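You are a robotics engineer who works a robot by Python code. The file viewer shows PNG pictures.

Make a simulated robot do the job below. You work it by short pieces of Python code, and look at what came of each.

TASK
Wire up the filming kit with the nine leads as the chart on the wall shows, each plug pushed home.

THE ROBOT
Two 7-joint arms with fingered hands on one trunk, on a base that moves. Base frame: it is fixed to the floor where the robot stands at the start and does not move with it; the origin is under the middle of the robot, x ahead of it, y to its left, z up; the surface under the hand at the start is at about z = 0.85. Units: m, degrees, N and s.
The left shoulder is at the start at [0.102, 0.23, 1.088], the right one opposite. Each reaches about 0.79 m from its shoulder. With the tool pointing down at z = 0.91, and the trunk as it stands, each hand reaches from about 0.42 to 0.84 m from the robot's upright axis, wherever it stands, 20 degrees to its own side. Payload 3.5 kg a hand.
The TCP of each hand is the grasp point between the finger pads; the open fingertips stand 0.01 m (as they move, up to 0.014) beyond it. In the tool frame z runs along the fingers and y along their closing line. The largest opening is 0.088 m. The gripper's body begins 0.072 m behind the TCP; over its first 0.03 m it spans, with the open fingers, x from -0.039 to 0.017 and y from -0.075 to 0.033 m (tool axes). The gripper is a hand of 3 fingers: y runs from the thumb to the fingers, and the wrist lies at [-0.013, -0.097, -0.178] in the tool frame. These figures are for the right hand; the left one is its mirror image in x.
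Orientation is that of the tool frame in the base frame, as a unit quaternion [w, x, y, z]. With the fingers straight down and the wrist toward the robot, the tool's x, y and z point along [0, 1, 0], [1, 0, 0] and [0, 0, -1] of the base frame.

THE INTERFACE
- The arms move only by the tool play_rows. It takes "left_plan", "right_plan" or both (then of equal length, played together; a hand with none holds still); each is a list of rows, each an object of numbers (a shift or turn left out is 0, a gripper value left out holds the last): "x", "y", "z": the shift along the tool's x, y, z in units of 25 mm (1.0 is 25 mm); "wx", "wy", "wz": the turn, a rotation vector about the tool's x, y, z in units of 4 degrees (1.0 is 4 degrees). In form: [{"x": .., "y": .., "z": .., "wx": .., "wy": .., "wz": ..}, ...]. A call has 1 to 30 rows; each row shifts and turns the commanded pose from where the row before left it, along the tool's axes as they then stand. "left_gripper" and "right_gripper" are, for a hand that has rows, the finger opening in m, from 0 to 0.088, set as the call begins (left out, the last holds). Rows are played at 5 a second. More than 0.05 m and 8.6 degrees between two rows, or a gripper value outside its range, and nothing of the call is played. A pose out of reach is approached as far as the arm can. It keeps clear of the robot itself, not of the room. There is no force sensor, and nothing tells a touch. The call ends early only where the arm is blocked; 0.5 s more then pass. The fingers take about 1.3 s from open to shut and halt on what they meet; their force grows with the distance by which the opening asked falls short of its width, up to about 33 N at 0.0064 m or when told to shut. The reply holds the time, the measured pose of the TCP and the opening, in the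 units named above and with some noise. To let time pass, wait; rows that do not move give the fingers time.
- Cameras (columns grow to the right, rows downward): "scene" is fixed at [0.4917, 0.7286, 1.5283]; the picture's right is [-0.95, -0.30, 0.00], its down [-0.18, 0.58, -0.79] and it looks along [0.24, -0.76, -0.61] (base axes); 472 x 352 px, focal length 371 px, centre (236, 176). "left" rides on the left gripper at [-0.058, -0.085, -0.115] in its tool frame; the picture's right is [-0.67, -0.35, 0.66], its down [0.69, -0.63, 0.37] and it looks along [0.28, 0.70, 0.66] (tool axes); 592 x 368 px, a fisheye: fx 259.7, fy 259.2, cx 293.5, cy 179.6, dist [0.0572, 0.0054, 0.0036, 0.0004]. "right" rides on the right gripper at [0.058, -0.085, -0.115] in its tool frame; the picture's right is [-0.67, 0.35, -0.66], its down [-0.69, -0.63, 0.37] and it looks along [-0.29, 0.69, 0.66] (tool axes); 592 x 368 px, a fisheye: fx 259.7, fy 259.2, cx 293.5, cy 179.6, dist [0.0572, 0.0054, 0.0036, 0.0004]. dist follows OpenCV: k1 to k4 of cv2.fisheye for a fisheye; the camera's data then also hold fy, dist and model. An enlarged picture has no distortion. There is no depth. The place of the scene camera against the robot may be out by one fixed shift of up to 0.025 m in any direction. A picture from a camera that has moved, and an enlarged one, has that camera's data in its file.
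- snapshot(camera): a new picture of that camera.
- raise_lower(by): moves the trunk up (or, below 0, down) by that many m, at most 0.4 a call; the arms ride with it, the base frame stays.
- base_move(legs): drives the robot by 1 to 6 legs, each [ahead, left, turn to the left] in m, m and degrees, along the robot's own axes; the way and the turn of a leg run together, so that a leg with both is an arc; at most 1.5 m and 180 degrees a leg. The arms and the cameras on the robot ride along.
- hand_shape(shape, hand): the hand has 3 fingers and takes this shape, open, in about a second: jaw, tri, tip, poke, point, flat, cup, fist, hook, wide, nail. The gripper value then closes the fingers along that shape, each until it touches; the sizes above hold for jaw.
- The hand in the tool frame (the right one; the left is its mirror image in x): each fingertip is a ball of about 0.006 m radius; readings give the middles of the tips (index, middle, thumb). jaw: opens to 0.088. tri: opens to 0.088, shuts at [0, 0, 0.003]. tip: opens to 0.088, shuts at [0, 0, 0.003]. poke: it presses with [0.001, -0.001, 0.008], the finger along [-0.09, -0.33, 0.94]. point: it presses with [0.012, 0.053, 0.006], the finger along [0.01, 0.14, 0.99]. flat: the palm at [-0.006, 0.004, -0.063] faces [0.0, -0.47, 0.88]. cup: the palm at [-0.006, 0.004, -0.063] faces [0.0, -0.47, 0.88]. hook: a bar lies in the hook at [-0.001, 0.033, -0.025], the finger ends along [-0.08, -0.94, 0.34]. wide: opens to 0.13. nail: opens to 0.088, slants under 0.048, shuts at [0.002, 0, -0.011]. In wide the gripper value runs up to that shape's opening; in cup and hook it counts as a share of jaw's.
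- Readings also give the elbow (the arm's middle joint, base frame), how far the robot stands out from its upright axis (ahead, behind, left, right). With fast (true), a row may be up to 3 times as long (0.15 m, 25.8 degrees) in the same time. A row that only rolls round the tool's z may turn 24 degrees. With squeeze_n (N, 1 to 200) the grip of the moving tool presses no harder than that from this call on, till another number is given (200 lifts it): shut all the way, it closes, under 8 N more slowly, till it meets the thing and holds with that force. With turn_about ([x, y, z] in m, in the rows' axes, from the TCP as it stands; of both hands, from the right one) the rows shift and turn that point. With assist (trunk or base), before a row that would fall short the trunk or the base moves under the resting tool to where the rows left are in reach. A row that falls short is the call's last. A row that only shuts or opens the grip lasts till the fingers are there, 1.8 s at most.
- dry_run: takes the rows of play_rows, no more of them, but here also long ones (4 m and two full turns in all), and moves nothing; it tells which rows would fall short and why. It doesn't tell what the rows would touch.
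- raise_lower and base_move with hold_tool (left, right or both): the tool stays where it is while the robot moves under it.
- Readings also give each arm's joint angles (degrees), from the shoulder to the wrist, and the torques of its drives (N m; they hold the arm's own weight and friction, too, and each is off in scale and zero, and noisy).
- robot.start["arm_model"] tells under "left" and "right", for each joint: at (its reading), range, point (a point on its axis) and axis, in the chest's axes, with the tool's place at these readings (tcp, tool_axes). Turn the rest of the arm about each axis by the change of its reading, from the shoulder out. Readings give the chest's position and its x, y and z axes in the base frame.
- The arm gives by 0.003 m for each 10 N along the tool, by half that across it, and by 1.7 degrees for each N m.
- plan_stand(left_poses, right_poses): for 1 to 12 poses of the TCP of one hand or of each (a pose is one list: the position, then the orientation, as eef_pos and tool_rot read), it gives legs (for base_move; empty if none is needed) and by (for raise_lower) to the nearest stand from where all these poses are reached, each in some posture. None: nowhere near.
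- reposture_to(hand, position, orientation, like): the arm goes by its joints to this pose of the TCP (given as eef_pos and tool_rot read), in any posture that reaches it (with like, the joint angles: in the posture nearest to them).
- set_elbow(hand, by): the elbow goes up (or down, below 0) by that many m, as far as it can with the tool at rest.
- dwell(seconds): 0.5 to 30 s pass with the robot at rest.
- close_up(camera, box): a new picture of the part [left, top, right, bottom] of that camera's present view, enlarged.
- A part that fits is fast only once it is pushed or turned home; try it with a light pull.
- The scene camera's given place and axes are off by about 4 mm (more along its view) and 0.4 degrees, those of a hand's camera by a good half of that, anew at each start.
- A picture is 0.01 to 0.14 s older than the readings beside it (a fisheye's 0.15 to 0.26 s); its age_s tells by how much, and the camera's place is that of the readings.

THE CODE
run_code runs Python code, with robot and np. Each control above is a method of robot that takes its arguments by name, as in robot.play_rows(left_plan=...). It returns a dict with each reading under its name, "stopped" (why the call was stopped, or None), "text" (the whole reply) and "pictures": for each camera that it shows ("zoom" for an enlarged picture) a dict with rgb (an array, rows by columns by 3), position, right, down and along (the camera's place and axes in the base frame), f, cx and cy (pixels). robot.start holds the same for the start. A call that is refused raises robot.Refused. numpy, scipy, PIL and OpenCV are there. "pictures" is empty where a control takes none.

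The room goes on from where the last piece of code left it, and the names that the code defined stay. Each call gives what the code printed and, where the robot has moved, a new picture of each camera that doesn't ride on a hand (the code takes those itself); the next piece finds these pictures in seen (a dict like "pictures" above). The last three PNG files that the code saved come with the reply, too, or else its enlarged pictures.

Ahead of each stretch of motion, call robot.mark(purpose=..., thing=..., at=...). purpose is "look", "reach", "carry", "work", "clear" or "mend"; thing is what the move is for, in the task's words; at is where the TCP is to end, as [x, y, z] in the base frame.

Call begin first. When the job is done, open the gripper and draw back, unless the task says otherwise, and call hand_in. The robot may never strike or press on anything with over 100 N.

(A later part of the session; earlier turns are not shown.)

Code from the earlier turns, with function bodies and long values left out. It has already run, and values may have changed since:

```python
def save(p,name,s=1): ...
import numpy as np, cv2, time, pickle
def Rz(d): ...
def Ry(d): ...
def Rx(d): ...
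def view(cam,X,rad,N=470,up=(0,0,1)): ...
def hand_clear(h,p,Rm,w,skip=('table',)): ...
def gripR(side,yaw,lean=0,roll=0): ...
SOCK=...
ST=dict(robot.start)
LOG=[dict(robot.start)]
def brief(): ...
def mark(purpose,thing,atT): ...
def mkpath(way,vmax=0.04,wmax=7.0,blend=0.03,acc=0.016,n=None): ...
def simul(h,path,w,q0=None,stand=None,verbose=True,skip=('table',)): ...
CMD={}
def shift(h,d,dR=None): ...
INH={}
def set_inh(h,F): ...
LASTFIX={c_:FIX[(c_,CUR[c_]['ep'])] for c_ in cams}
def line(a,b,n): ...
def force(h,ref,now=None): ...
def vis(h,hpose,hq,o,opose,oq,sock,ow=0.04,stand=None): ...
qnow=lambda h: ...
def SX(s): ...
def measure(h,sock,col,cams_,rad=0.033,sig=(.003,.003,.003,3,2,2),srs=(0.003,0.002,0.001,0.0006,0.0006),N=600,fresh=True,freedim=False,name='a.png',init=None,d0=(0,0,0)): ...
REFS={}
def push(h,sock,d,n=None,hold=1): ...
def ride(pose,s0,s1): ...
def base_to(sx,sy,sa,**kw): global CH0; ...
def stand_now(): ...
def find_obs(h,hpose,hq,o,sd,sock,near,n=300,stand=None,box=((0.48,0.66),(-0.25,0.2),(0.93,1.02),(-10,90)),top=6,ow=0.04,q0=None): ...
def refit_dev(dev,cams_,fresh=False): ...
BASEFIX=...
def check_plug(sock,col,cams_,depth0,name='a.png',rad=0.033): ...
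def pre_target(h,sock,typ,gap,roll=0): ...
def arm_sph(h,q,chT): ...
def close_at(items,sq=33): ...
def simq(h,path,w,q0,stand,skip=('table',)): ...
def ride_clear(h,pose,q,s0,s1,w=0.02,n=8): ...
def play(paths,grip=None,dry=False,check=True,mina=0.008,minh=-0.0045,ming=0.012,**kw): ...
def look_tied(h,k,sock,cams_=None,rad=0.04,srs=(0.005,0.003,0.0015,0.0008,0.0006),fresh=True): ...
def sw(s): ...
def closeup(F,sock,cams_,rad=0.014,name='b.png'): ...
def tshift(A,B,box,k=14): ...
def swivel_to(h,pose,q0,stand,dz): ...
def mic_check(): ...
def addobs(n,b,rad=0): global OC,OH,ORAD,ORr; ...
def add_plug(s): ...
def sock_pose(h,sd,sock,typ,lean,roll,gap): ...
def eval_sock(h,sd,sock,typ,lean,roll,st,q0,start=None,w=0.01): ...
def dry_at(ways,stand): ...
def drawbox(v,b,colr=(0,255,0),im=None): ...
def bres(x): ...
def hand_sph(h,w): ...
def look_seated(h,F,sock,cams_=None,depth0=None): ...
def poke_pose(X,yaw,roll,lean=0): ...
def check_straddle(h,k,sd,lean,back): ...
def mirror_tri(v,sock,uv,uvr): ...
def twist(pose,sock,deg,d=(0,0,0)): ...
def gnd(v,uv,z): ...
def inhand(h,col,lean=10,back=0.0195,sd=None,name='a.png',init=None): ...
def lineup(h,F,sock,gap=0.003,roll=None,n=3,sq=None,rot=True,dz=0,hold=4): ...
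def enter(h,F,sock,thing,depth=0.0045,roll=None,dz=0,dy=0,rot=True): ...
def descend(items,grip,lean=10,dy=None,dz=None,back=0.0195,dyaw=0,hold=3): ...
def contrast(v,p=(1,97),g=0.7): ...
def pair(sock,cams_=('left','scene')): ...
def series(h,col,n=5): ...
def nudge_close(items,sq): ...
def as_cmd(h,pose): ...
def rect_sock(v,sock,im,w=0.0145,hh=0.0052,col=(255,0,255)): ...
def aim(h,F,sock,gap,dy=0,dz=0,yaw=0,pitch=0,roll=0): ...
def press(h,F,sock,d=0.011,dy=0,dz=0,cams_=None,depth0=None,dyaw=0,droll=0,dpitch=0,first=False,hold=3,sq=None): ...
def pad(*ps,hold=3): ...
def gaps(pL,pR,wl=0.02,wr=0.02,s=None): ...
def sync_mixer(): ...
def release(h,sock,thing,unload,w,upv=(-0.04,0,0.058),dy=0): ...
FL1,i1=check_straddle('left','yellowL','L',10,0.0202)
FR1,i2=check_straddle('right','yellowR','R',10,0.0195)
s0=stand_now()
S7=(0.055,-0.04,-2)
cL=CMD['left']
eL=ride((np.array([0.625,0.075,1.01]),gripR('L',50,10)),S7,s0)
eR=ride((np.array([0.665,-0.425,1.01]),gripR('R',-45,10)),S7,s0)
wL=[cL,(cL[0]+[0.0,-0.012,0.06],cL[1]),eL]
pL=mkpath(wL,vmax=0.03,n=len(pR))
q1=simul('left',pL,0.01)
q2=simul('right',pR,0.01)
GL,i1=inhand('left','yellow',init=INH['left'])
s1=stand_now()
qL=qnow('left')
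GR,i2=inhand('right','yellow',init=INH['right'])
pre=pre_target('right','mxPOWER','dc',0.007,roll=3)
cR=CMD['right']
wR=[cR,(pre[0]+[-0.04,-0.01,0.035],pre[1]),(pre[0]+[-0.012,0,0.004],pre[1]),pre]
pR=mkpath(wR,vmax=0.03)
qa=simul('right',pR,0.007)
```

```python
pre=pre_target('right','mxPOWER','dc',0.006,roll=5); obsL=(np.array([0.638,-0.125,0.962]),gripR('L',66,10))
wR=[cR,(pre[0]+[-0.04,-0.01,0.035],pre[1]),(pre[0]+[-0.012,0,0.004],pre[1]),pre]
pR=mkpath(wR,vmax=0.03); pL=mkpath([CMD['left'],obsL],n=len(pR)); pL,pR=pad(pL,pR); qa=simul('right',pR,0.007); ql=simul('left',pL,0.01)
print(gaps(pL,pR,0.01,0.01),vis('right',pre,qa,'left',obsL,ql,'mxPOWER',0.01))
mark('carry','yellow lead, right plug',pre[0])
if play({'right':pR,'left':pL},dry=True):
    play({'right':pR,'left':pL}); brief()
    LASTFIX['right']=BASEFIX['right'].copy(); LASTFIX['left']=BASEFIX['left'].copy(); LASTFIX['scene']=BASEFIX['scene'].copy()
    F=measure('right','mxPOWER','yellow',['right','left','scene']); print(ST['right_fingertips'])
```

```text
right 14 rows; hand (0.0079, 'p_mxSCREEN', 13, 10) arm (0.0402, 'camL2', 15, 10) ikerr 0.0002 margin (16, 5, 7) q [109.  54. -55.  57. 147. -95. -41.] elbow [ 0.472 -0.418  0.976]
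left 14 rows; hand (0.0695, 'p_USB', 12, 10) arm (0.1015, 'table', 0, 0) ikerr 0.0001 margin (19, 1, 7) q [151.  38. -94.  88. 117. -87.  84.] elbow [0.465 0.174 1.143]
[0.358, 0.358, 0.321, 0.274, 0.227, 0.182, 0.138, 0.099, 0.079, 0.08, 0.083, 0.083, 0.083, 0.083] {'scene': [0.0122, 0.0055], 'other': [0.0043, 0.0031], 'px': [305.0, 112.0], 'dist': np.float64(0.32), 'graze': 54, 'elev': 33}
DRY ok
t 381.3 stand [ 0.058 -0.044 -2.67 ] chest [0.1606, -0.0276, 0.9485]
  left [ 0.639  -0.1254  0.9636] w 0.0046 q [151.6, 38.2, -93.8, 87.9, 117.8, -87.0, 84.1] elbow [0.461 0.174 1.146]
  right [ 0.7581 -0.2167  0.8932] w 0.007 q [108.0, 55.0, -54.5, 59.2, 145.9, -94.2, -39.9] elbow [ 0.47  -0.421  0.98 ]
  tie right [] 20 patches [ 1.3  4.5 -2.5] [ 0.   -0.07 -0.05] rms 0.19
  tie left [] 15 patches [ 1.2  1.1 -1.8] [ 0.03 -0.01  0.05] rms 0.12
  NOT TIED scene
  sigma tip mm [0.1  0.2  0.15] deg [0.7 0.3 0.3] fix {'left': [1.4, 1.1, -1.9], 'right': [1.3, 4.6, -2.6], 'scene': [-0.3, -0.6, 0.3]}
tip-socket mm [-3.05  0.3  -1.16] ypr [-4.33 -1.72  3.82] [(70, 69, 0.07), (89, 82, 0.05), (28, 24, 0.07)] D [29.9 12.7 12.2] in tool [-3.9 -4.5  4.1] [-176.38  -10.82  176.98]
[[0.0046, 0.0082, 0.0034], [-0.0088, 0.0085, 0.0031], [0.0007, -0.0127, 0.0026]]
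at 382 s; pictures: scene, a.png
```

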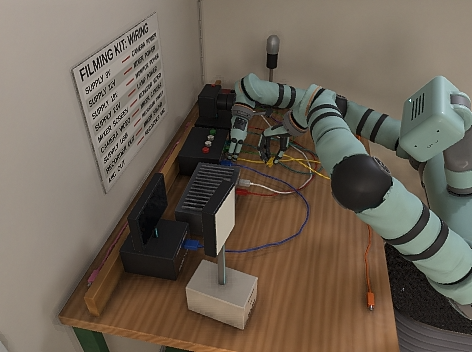

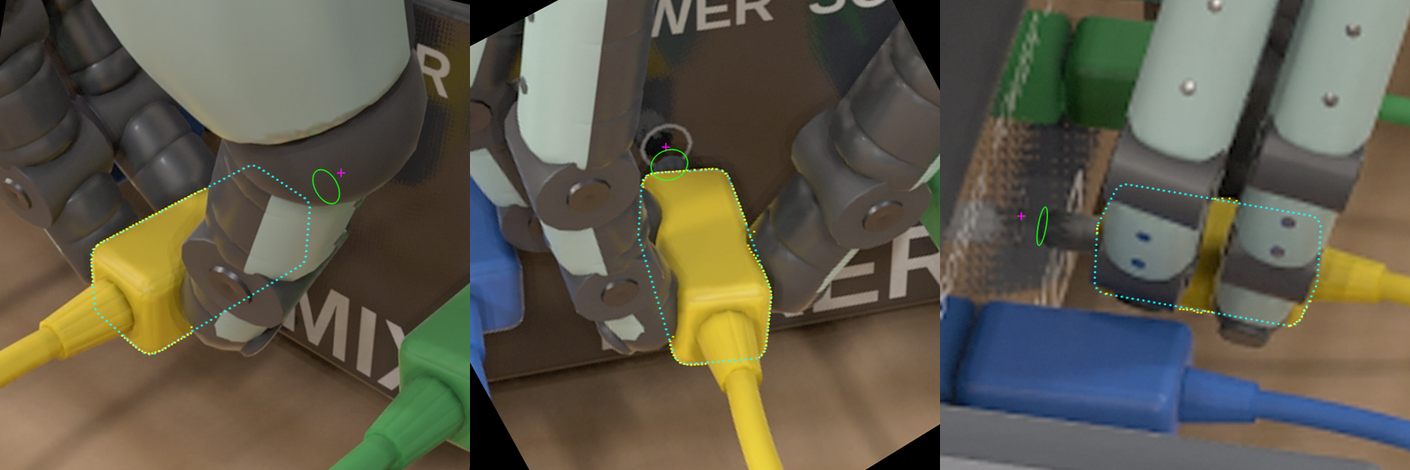

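```python
set_inh('right',F); REFS['right']=LOG[-1]
t1=aim('right',F,'mxPOWER',0.002,dy=-0.0003,dz=-0.0001,yaw=-0.8,pitch=-0.6,roll=3.8); t2=(t1[0]+Rz(2.3)@[0.0065,0,0],t1[1]); mark('work','yellow lead, right plug',t2[0])
play({'right':line(CMD['right'],t1,2)+[t1]+line(t1,t2,3)+[t2]*3},check=False); print(force('right',REFS['right']),ST['right_fingertips'])
F=measure('right','mxPOWER','yellow',['right','left','scene'])
```

```text
[ 4.   0.1 -0. ] [[0.0053, 0.0084, 0.0028], [-0.0088, 0.0085, 0.0031], [0.0003, -0.0127, 0.0035]]
  tie right [] 16 patches [-0.9  4.5 -0.7] [ 0.06 -0.05 -0.03] rms 0.25
  tie left [] 21 patches [ 1.4  1.2 -2.1] [ 0.04 -0.06  0.01] rms 0.26
  NOT TIED scene
  sigma tip mm [0.11 0.17 0.16] deg [0.8 0.3 0.3] fix {'left': [1.6, 1.2, -2.2], 'right': [-0.9, 4.5, -0.8], 'scene': [-0.3, -0.8, 0.5]}
tip-socket mm [ 2.39 -0.12  0.46] ypr [0.79 1.09 4.88] [(67, 66, 0.06), (84, 77, 0.05), (48, 43, 0.08)] D [29.9 12.7 12.2] in tool [-3.5 -4.6  4.5] [-178.07  -12.79  178.43]
at 384 s; pictures: scene, a.png
```

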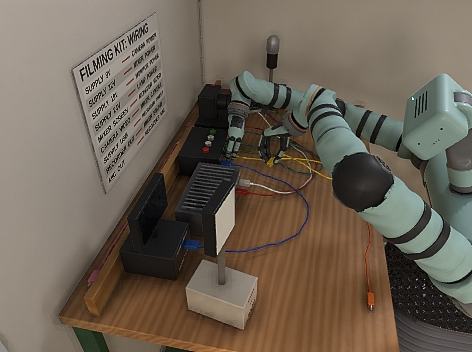

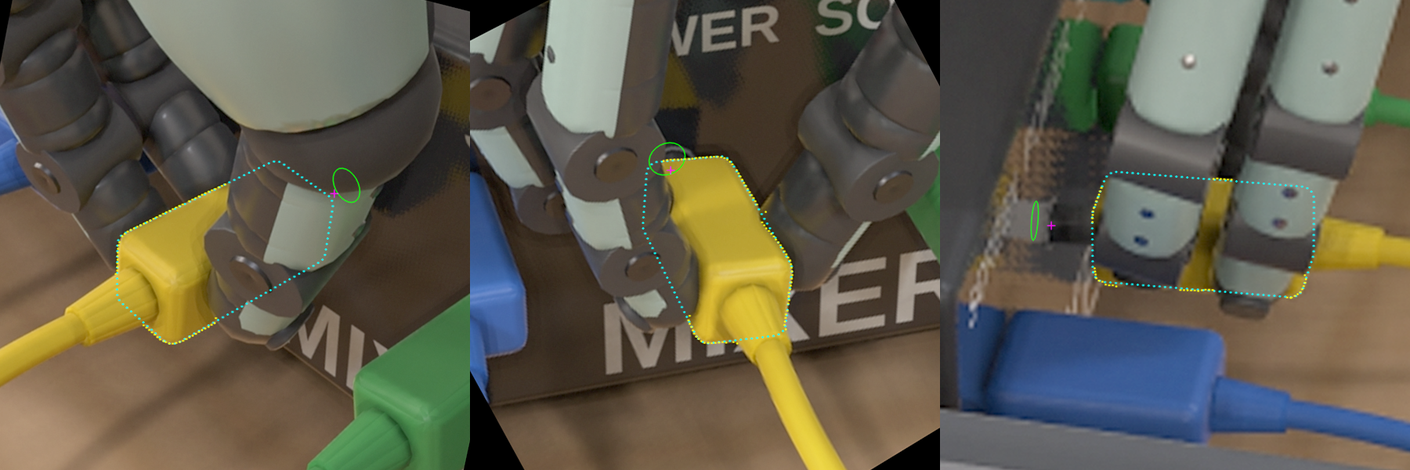

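```python
G=press('right',F,'mxPOWER',0.0098,dz=-0.0008,dy=-0.0003,cams_=['right','left','scene'],first=True,sq=19,hold=4,depth0=0.0085)
```

```text
force [ 8.   0.1 -0.4] w 0.0059 [[0.0007, 0.0088, 0.0028], [-0.0083, 0.009, 0.0036], [0.0009, -0.0104, 0.0019]]
  tie right [] 13 patches [-0.3  4.3 -2.2] [ 0.09 -0.03 -0.03] rms 0.27
  tie left [] 22 patches [ 0.8  2.3 -2.7] [ 0.06 -0.03  0.03] rms 0.22
  NOT TIED scene
tip-socket mm [ 8.18 -0.05 -0.  ] ypr [0.04 3.75 4.37] [(78, 77, 0.06), (100, 88, 0.09), (37, 20, 0.28)] D [29.9 12.7 12.2] in tool [-1.3 -3.5  3.4] [-176.67  -15.21  177.56]
at 386 s; pictures: scene, a.png
```

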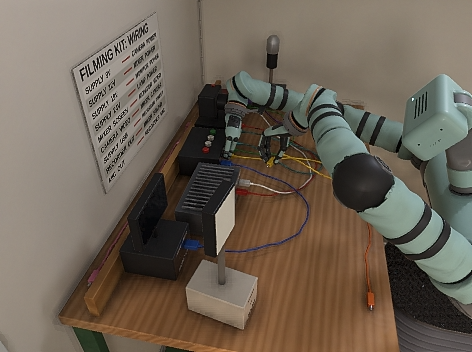

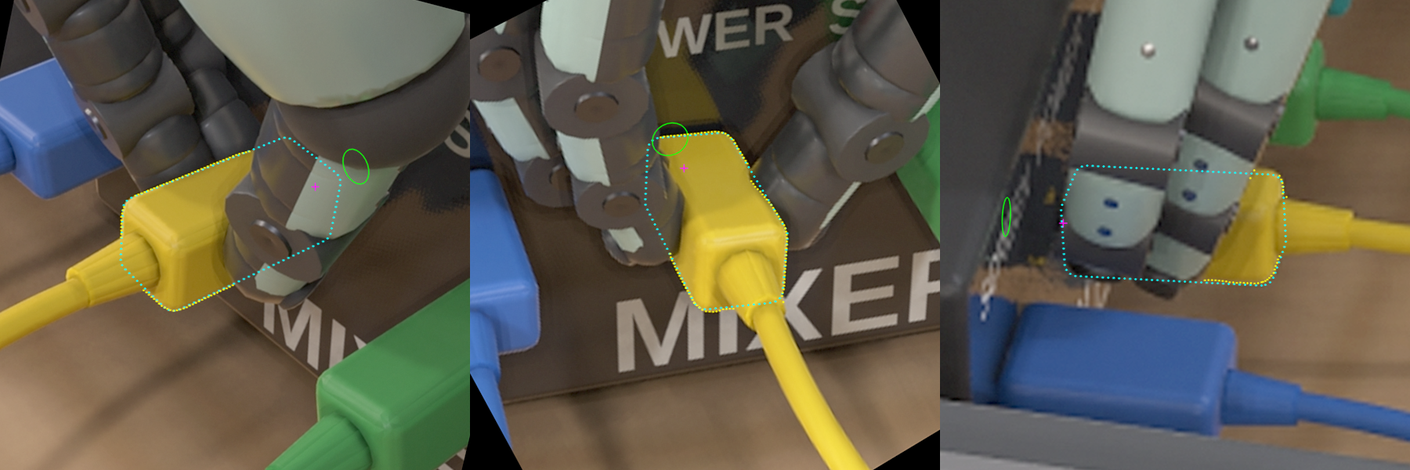

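```python
G=press('right',G,'mxPOWER',0.0026,dz=-0.0014,cams_=['right','left'],hold=4,depth0=0.0088)
```

```text
force [11.4  1.1 -0.5] w 0.0061 [[0.0007, 0.0088, 0.0028], [-0.0082, 0.0085, 0.0036], [-0.0005, -0.0112, 0.0018]]
  tie right [] 13 patches [ 0.9  3.8 -2.4] [ 0.09 -0.04 -0.05] rms 0.29
  tie left [] 24 patches [ 1.1  2.3 -3. ] [ 0.07 -0.04  0.03] rms 0.27
tip-socket mm [8.96 0.01 0.24] ypr [0.04 1.25 3.58] [(82, 81, 0.07), (104, 93, 0.09)] D [29.9 12.7 12.2] in tool [-0.8 -3.5  3.4] [-176.99  -12.76  176.83]
at 388 s; pictures: scene, a.png
```

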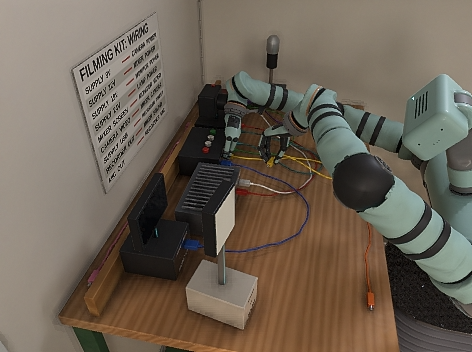

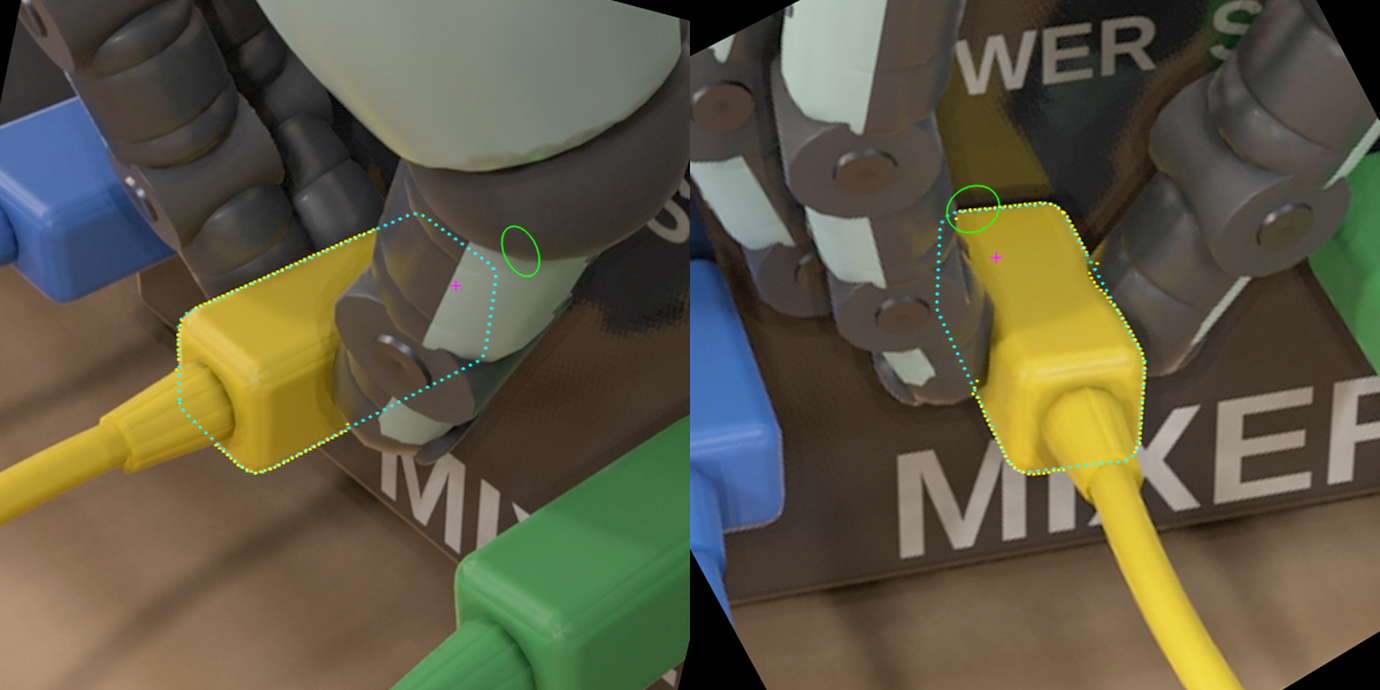

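```python
push('right','mxPOWER',-0.0062,n=3,hold=3)
G=look_seated('right',G,'mxPOWER',['right','left'],depth0=0.0089)
```

```text
force [-1.1 -0.2 -1.3] err [1.1 0.7 2. ]
  tie right [] 13 patches [ 0.   4.1 -2.3] [ 0.09 -0.03 -0.02] rms 0.26
  tie left [] 21 patches [ 2.   0.2 -1.9] [ 0.01 -0.09  0.02] rms 0.25
tip-socket mm [9.05 0.13 0.31] ypr [ 0.95 -0.03  2.82] [(83, 82, 0.07), (95, 87, 0.07)] D [29.9 12.7 12.2] in tool [-3.5 -3.7  3.5] [-178.19  -11.69  176.26]
at 389 s; pictures: scene, a.png
```

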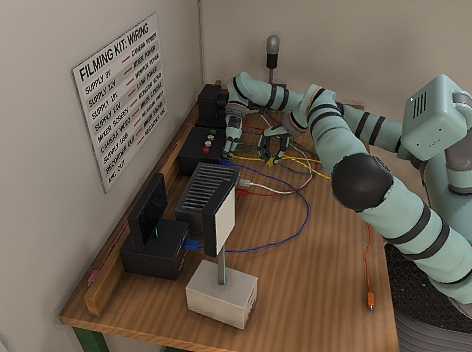

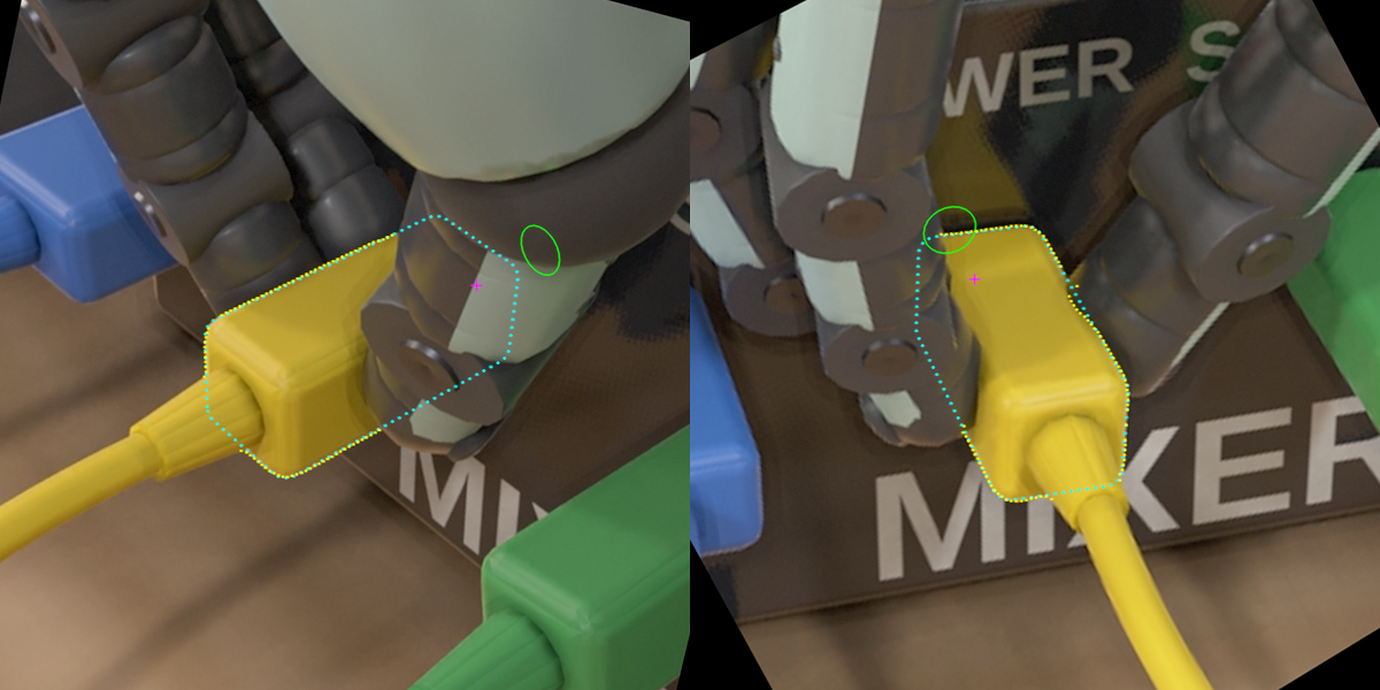

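```python
def release(h,sock,thing,unload,w,upv=(-0.04,0,0.058),dy=0):
    Rs=Rz(SOCK[sock][2]); t=shift(h,Rs@[-unload,dy,0]); t2=(t[0]+Rs@[-0.0012 if unload else 0,0,0],t[1]); up=(t[0]+np.array(upv),t[1]); mark('clear',thing,up[0])
    pR=[t2,t2]+mkpath([t2,(t2[0]+Rs@[-0.008,0,0.028],t[1]),up],vmax=0.03)+[up]*3; simul(h,pR,w)
    if unload: play({h:[t]},check=False,minh=-0.008)
    play({h:pR},{h:w},minh=-0.008)
release('right','mxPOWER','yellow lead, right plug',0,0.02,dy=-0.0008)
G=check_plug('mxPOWER','yellow',['right','left','scene'],0.0089); add_plug('mxPOWER')
GL,i1=inhand('left','yellow',init=(np.array([.0043,-.0008,.0058]),Rz(-4)@Ry(-14)@Rx(180))); save(i1,'b.png',1); print(ST['left_fingertips'])
s1=stand_now(); qL=qnow('left'); qR=qnow('right')
pre=pre_target('left','12V','dc',0.007,roll=-2); pL=mkpath([CMD['left'],(pre[0]+[-0.035,-0.005,0.03],pre[1]),pre],vmax=0.03); qa=simul('left',pL,0.007)
out=find_obs('left',pre,qa,'right','R','12V',np.array([.65,-.15,.96]),n=900,stand=s1,box=((0.53,0.68),(-0.22,-0.08),(0.94,1.0),(-75,0)),q0=qR,ow=0.03,top=8)
```

```text
right 10 rows; hand (0.0034, 'p_mxSOUND', 25, 0) arm (0.0237, 'camL2', 15, 0) ikerr 0.0002 margin (13, 5, 6) q [ 112.   55.  -47.   58.  151. -108.  -31.] elbow [ 0.471 -0.416  0.993]
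  tie right [] 32 patches [ 1.1  4.6 -2.2] [ 0.05 -0.08 -0.04] rms 0.21
  tie left [] 29 patches [ 1.9  0.2 -2.1] [-0.03 -0.11  0.04] rms 0.21
  tie scene ['mxPOWER'] 0 patches [-1.1 -0.3  0.1] [-0.01  0.02 -0.03] rms 0.01
tip-socket mm [9.07 0.27 0.26] ypr [ 1.69 -0.5   2.31] [(115, 112, 0.04), (143, 142, 0.1), (113, 56, 0.36)] D [29.9 12.7 12.2] in tool [-30.9 -12.1  68.2] [-178.9   -11.26  175.96]
left [(61, 60, 0.04)] nominal [ 4.3 -0.8  5.8] [ -4. -14. 180.] in tool [ 5.2 -1.3  5.6] [ -2.86 -13.08 179.58] w 0.005
[[-0.0047, 0.0094, 0.0041], [0.0104, 0.0086, 0.0036], [0.0012, -0.012, 0.0033]]
left 13 rows; hand (0.0084, 'p_9V', 13, 12) arm (0.0455, 'lampP', 11, 12) ikerr 0.0002 margin (20, 1, 0) q [116.  57. -67.  88. 132. -74. -17.] elbow [0.501 0.304 1.007]
0.0026 [ 0.673 -0.22   0.982] -2 {'scene': [-0.0009, 0.0021], 'other': [0.0072, 0.004], 'px': [302.0, 150.0], 'dist': np.float64(0.36), 'graze': 20, 'elev': 33}
0.0024 [ 0.574 -0.098  0.95 ] -62 {'scene': [-0.0009, 0.0021], 'other': [0.0074, 0.006], 'px': [298.0, 133.0], 'dist': np.float64(0.31), 'graze': 57, 'elev': 32}
0.0024 [ 0.588 -0.08   0.969] -71 {'scene': [-0.0009, 0.0021], 'other': [0.0067, 0.0088], 'px': [273.0, 139.0], 'dist': np.float64(0.3), 'graze': 52, 'elev': 38}
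0.0024 [ 0.558 -0.131  0.944] -65 {'scene': [-0.0009, 0.0021], 'other': [0.0047, 0.004], 'px': [296.0, 100.0], 'dist': np.float64(0.32), 'graze': 57, 'elev': 29}
0.0024 [ 0.564 -0.108  0.959] -74 {'scene': [-0.0009, 0.0021], 'other': [0.0077, 0.0068], 'px': [277.0, 105.0], 'dist': np.float64(0.32), 'graze': 56, 'elev': 33}
0.0024 [ 0.562 -0.108  0.955] -62 {'scene': [-0.0009, 0.0021], 'other': [0.0063, 0.0054], 'px': [298.0, 127.0], 'dist': np.float64(0.32), 'graze': 57, 'elev': 31}
0.0024 [ 0.576 -0.089  0.988] -73 {'scene': [-0.0009, 0.0021], 'other': [0.0042, 0.0075], 'px': [262.0, 131.0], 'dist': np.float64(0.32), 'graze': 51, 'elev': 39}
0.0024 [ 0.566 -0.097  0.963] -60 {'scene': [-0.0009, 0.0021], 'other': [0.006, 0.0062], 'px': [296.0, 141.0], 'dist': np.float64(0.33), 'graze': 56, 'elev': 33}
at 392 s; pictures: scene, a.png, b.png
```

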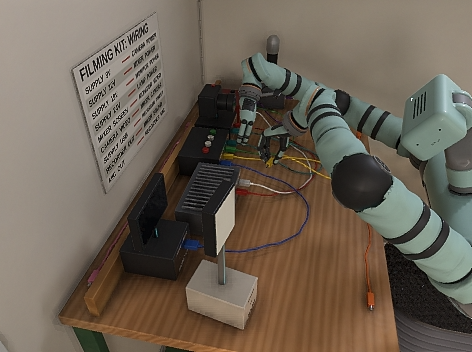

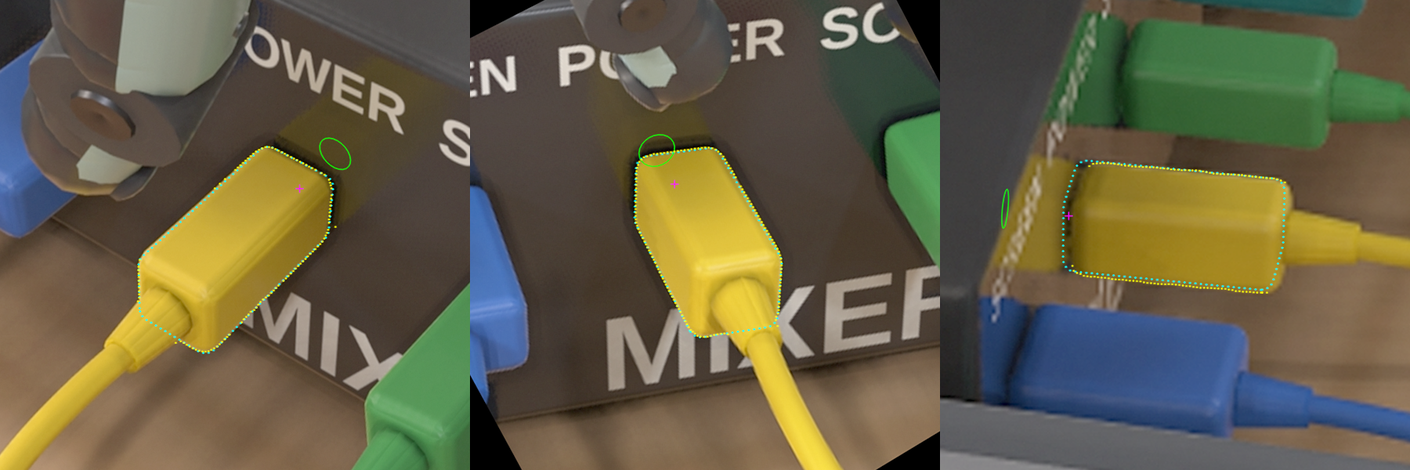

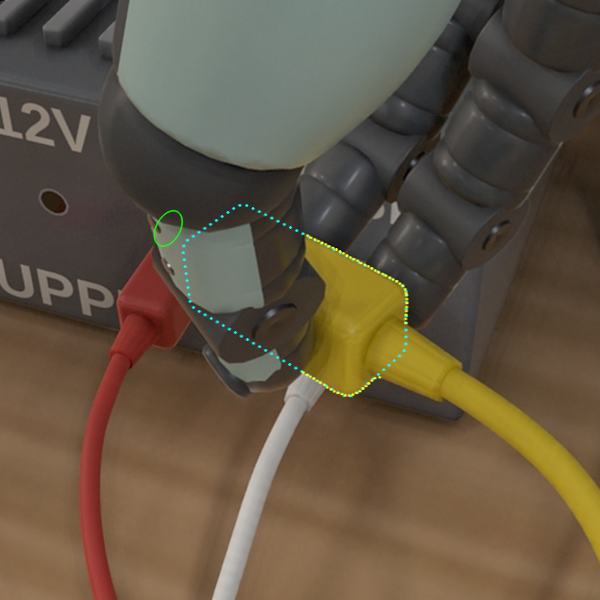

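```python
obsR=(np.array([0.675,-0.205,0.975]),gripR('R',-3,10))
pL=mkpath([CMD['left'],(pre[0]+[-0.035,-0.005,0.03],pre[1]),pre],vmax=0.03); pR=mkpath([CMD['right'],obsR],n=len(pL)); pL,pR=pad(pL,pR); qo=simul('right',pR,0.02)
print(gaps(pL,pR,0.01,0.02),vis('left',pre,qa,'right',obsR,qo,'12V',0.02))
mark('carry','yellow lead, left plug',pre[0])
if play({'right':pR,'left':pL},dry=True):
    play({'right':pR,'left':pL}); brief()
    LASTFIX['right']=BASEFIX['right'].copy(); LASTFIX['left']=BASEFIX['left'].copy(); LASTFIX['scene']=BASEFIX['scene'].copy()
    F=measure('left','12V','yellow',['left','right','scene']); print(ST['left_fingertips'])
```

```text
right 16 rows; hand (0.0538, 'p_mxPOWER', 24, 0) arm (0.063, 'table', 2, 0) ikerr 0.0002 margin (14, 5, 0) q [ 114.   63.  -50.   79.  146. -103.  -12.] elbow [ 0.448 -0.448  1.012]
[0.05, 0.051, 0.053, 0.057, 0.061, 0.067, 0.073, 0.078, 0.085, 0.092, 0.102, 0.114, 0.118, 0.118, 0.118, 0.118] {'scene': [-0.0009, 0.0021], 'other': [0.008, 0.0032], 'px': [300.0, 150.0], 'dist': np.float64(0.35), 'graze': 21, 'elev': 33}
DRY ok
t 395.9 stand [ 0.058 -0.044 -2.67 ] chest [0.1601, -0.0275, 0.9507]
  left [ 0.6828 -0.0303  0.8943] w 0.0065 q [114.5, 56.8, -65.3, 88.7, 130.7, -74.7, -15.8] elbow [0.5   0.307 1.011]
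  right [ 0.6749 -0.205   0.9762] w 0.0223 q [112.9, 63.0, -49.3, 79.9, 145.7, -102.8, -11.1] elbow [ 0.445 -0.45   1.015]
  tie left ['19V'] 29 patches [ 0.4  2.4 -1.8] [-0.09 -0.13  0.  ] rms 0.44
  tie right ['12V'] 34 patches [-0.9  4.3 -0.5] [-0.04 -0.08 -0.17] rms 0.43
  tie scene [] 1 patches [-0.7 -0.7  0.6] [-0.02  0.01 -0.01] rms 0.02
  sigma tip mm [0.09 0.25 0.26] deg [1.4 0.6 0.6] fix {'left': [0.5, 2.4, -1.9], 'right': [-0.8, 4.7, -0.7], 'scene': [-0.2, -2.9, -1.4]}
tip-socket mm [-8.39  1.59  1.1 ] ypr [ 1.5  -1.17 -1.37] [(56, 56, 0.08), (22, 19, 0.09), (77, 76, 0.07)] D [29.9 12.7 12.2] in tool [ 4.5 -1.6  4.9] [  -3.88  -11.67 -179.25]
[[-0.0047, 0.0094, 0.0041], [0.0092, 0.0079, 0.0036], [0.0, -0.0123, 0.0028]]
at 396 s; pictures: scene, a.png
```

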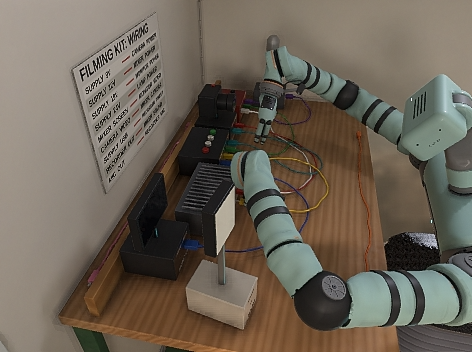

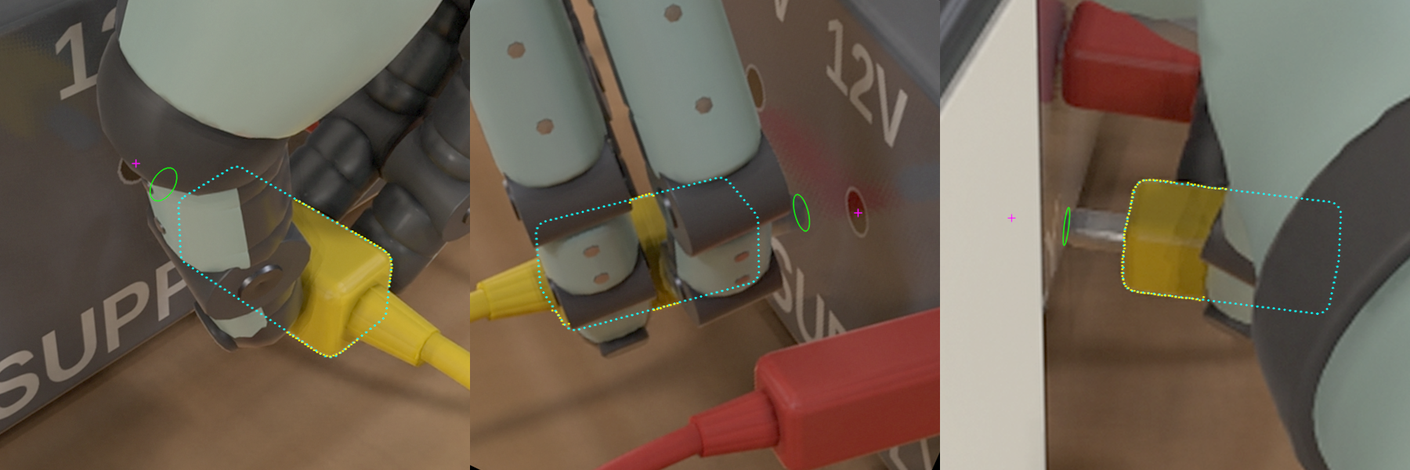

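```python
enter('left',F,'12V','yellow lead, left plug',depth=0.004,dz=-0.0002)
F=measure('left','12V','yellow',['left','right']); print(ST['left_fingertips'])
```

```text
force [ 6.1  1.1 -0.4] w 0.0061
  tie left ['19V'] 27 patches [ 1.1  3.5 -1.7] [-0.12 -0.11  0.04] rms 0.47
  tie right ['24V'] 14 patches [-0.3  4.7 -0.8] [-0.02 -0.01 -0.11] rms 0.33
  sigma tip mm [0.1  0.34 0.35] deg [1.6 0.8 0.7] fix {'left': [1.2, 3.5, -1.7], 'right': [-0.1, 5.1, -1.1]}
tip-socket mm [ 2.16 -0.67 -0.25] ypr [ 0.35 -0.38 -1.11] [(60, 59, 0.07), (30, 28, 0.06)] D [29.9 12.7 12.2] in tool [ 3.7 -1.2  5. ] [  -4.67  -11.39 -178.63]
[[-0.0047, 0.0094, 0.0041], [0.0092, 0.0079, 0.0036], [-0.0021, -0.0117, 0.0012]]
at 398 s; pictures: scene, a.png
```

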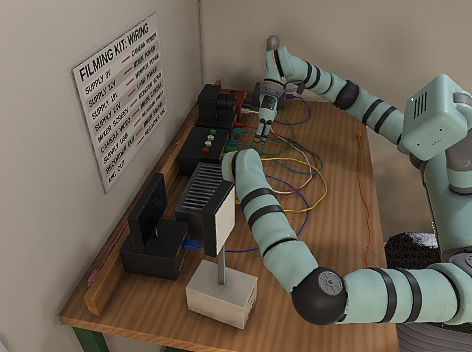

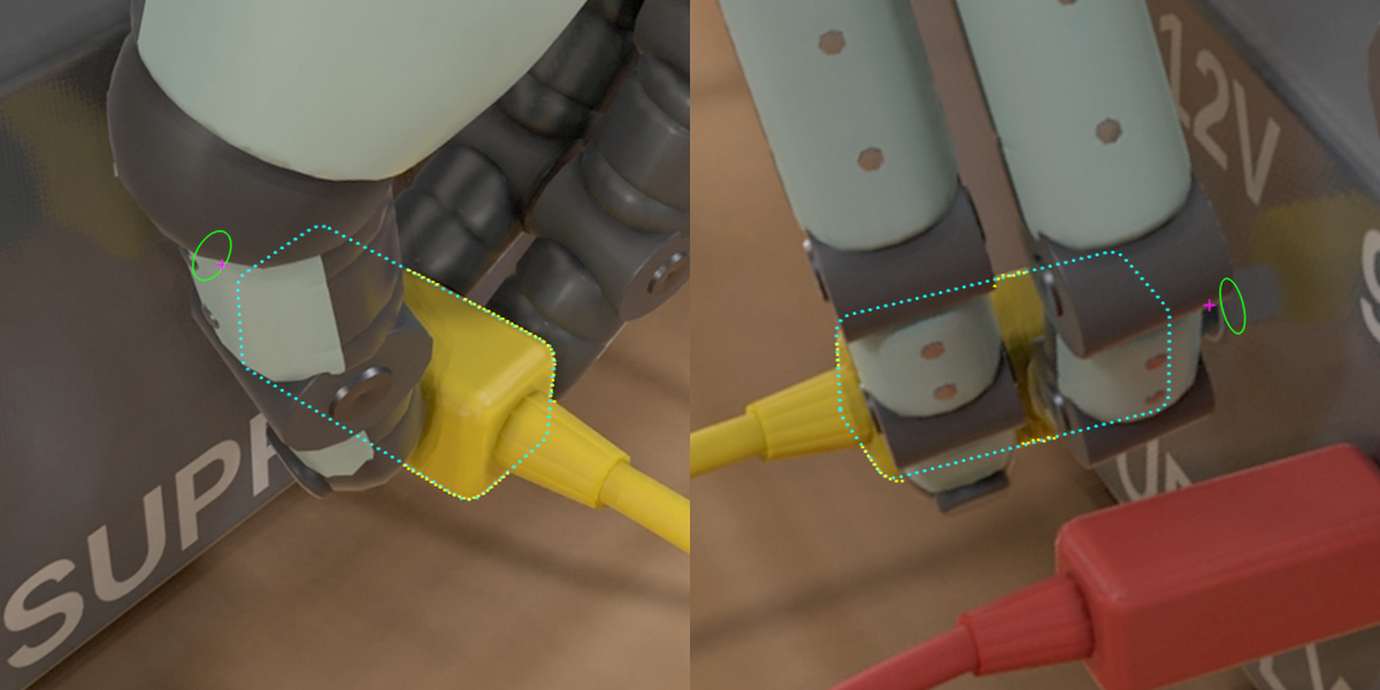

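```python
G=press('left',F,'12V',0.009,dy=0.0004,cams_=['left','right'],first=True,sq=19,hold=4,depth0=0.008)
```

```text
force [10.5  0.7 -1.6] w 0.0055 [[-0.0071, 0.0091, 0.0048], [0.0037, 0.0081, 0.0029], [-0.0049, -0.0109, 0.0029]]
  tie left ['19V'] 26 patches [-0.4  3.  -1.9] [-0.03 -0.09  0.01] rms 0.46
  tie right [] 12 patches [ 0.2  2.3 -0.6] [ 0.01  0.   -0.07] rms 0.32
tip-socket mm [5.32 0.13 0.28] ypr [ 2.3  -2.79 -0.8 ] [(69, 68, 0.09), (30, 28, 0.07)] D [29.9 12.7 12.2] in tool [-0.  -0.8  5.2] [  -6.7    -8.99 -177.87]
at 401 s; pictures: scene, a.png
```

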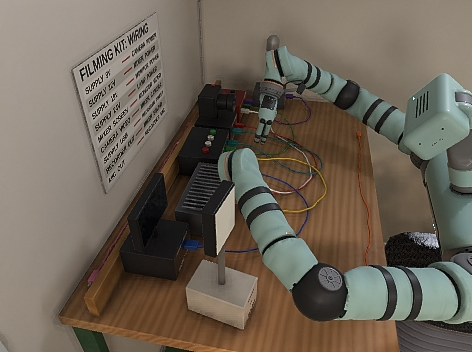

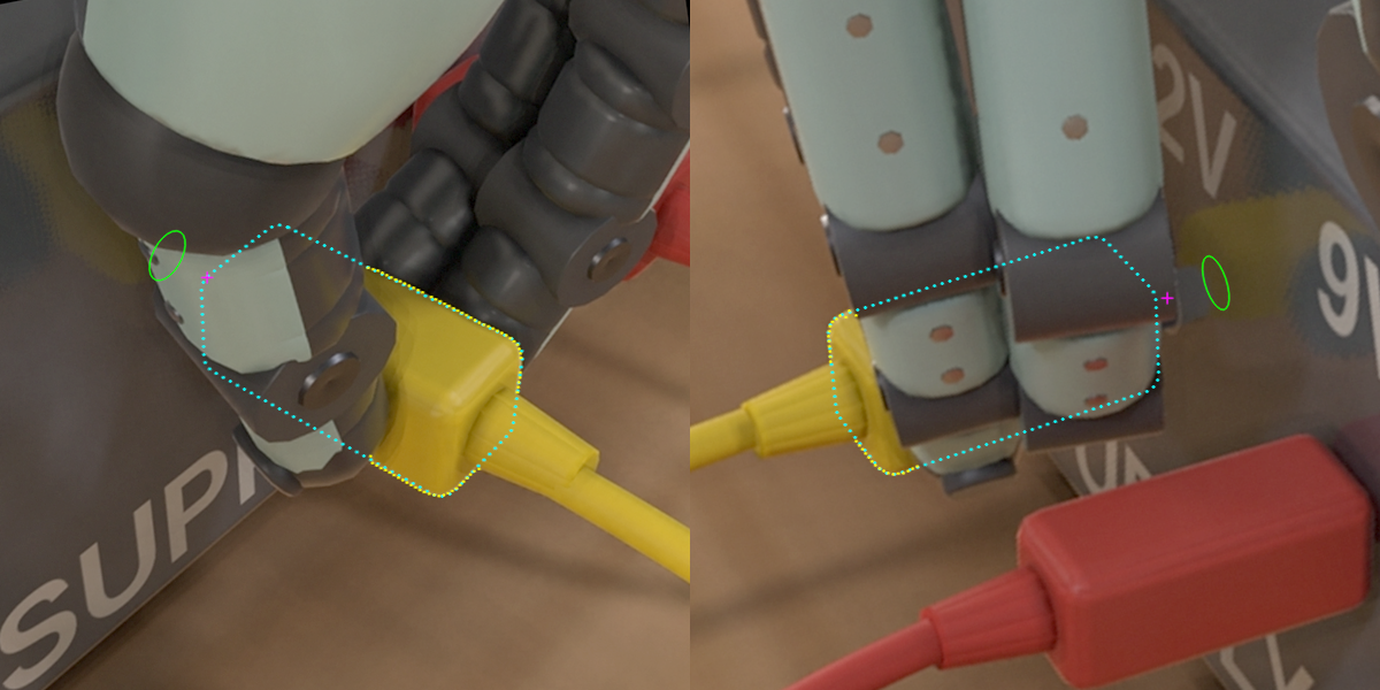

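```python
G=press('left',G,'12V',0.005,dy=0.0008,dz=0.0012,cams_=['left','right'],first=True,hold=4,depth0=0.0085)
```

```text
force [18.7 -1.5 -0.3] w 0.0058 [[-0.0044, 0.0082, 0.0039], [0.0068, 0.0083, 0.0033], [-0.0049, -0.0109, 0.0029]]
  tie left ['19V'] 25 patches [ 0.7  2.6 -1.1] [-0.09 -0.09  0.03] rms 0.51
  tie right [] 7 patches [-1.2  1.9  0.9] [0.04 0.01 0.05] rms 0.18
tip-socket mm [8.69 0.09 0.02] ypr [1.55 1.11 0.55] [(68, 65, 0.1), (37, 17, 0.31)] D [29.9 12.7 12.2] in tool [-0.5 -0.6  4.9] [  -6.21  -12.68 -176.66]
at 403 s; pictures: scene, a.png
```

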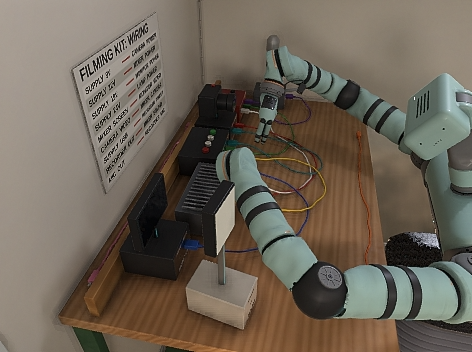

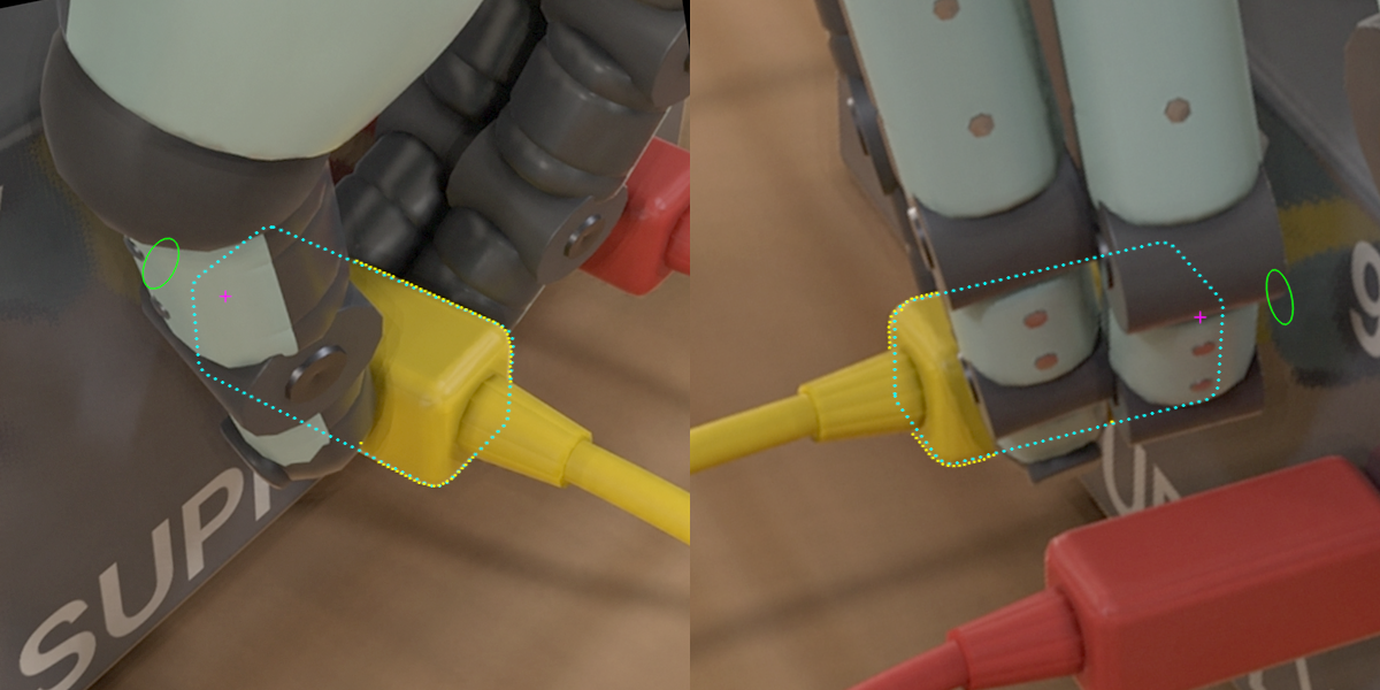

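```python
push('left','12V',-0.0098,n=4,hold=3); print(ST['left_fingertips'])
G=look_seated('left',G,'12V',['left','right'],depth0=0.0087)
```

```text
force [-1.6  0.   0.4] err [ 1.3 -0.1  0.6]
[[-0.0039, 0.0083, 0.0025], [0.0105, 0.0073, 0.003], [-0.0004, -0.012, 0.0014]]
  tie left ['19V'] 26 patches [ 1.4  2.2 -0.7] [-0.12 -0.15  0.05] rms 0.5
  tie right [] 10 patches [-0.4  3.  -1.4] [-0.04 -0.04 -0.05] rms 0.38
tip-socket mm [ 8.38 -0.44  0.07] ypr [-3.38  0.18 -0.15] [(64, 61, 0.1), (31, 29, 0.08)] D [29.9 12.7 12.2] in tool [ 3.2 -1.3  5.4] [  -0.74  -12.22 -178.47]
at 404 s; pictures: scene, a.png
```

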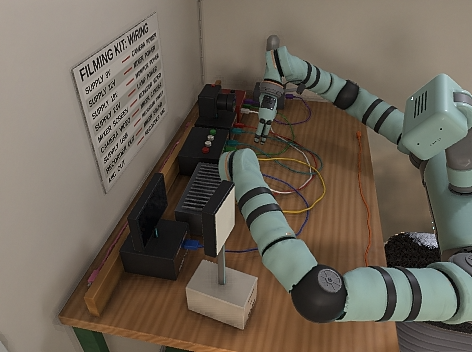

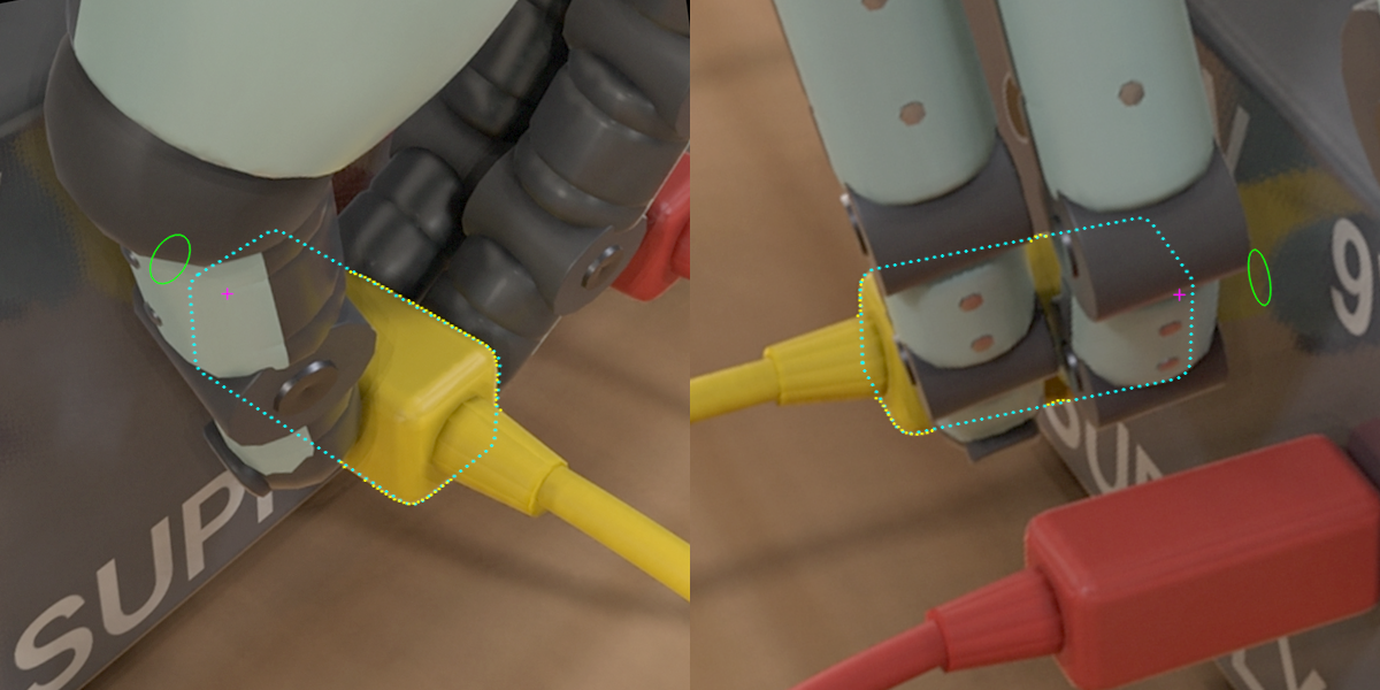

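```python
release('left','12V','yellow lead, left plug',0,0.022,upv=(-0.035,0.0,0.058))
refit_dev('supply',['left','right'],fresh=True); print(SOCK['12V'])
G=check_plug('12V','yellow',['left','right'],0.0087); add_plug('12V')
save(np.hstack([contrast(view(c_,SX('12V')-[0.008,0.015,0],0.04,N=700),(0.5,99.5),0.7) for c_ in ('left','right')]),'b.png',1)
```

```text
left 9 rows; hand (0.0027, 'p_9V', 1, 0) arm (0.0348, 'lampP', 11, 0) ikerr 0.0001 margin (24, 5, 5) q [122.  57. -65.  86. 140. -82. -14.] elbow [0.495 0.299 1.034]
  tie left [] 1 patches [ 1.2  1.6 -0.7] [ 0.03 -0.01  0.04] rms 0.07
  tie left ['24V', '19V'] 32 patches [ 0.7  1.7 -0. ] [ 0.29 -0.09  0.03] rms 0.49
  tie right [] 9 patches [-1.   1.8 -1.1] [ 0.02 -0.04 -0.04] rms 0.36
  tie right ['24V', '19V'] 35 patches [-2.   3.6 -1.5] [-0.15 -0.22 -0.33] rms 0.33
supply shift mm [ 0.7 -0.7] turn 0.28 +- 0.14 rms 0.67
(np.float64(0.722631948754463), np.float64(-0.027861602506829106), np.float64(-0.12440783398818772))
  tie left ['19V'] 36 patches [ 1.1  1.7 -0.2] [ 0.01 -0.16  0.08] rms 0.36
  tie right ['24V', '19V'] 39 patches [ 0.6  3.3 -1.9] [-0.1  -0.05 -0.16] rms 0.33
tip-socket mm [ 8.56 -0.31  0.23] ypr [-2.78 -0.09  2.22] [(154, 153, 0.05), (159, 142, 0.1)] D [29.9 12.7 12.2] in tool [ -5.7 176.2  87.6] [ 179.86  -10.09 -177.61]
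at 407 s; pictures: scene, a.png, b.png
```

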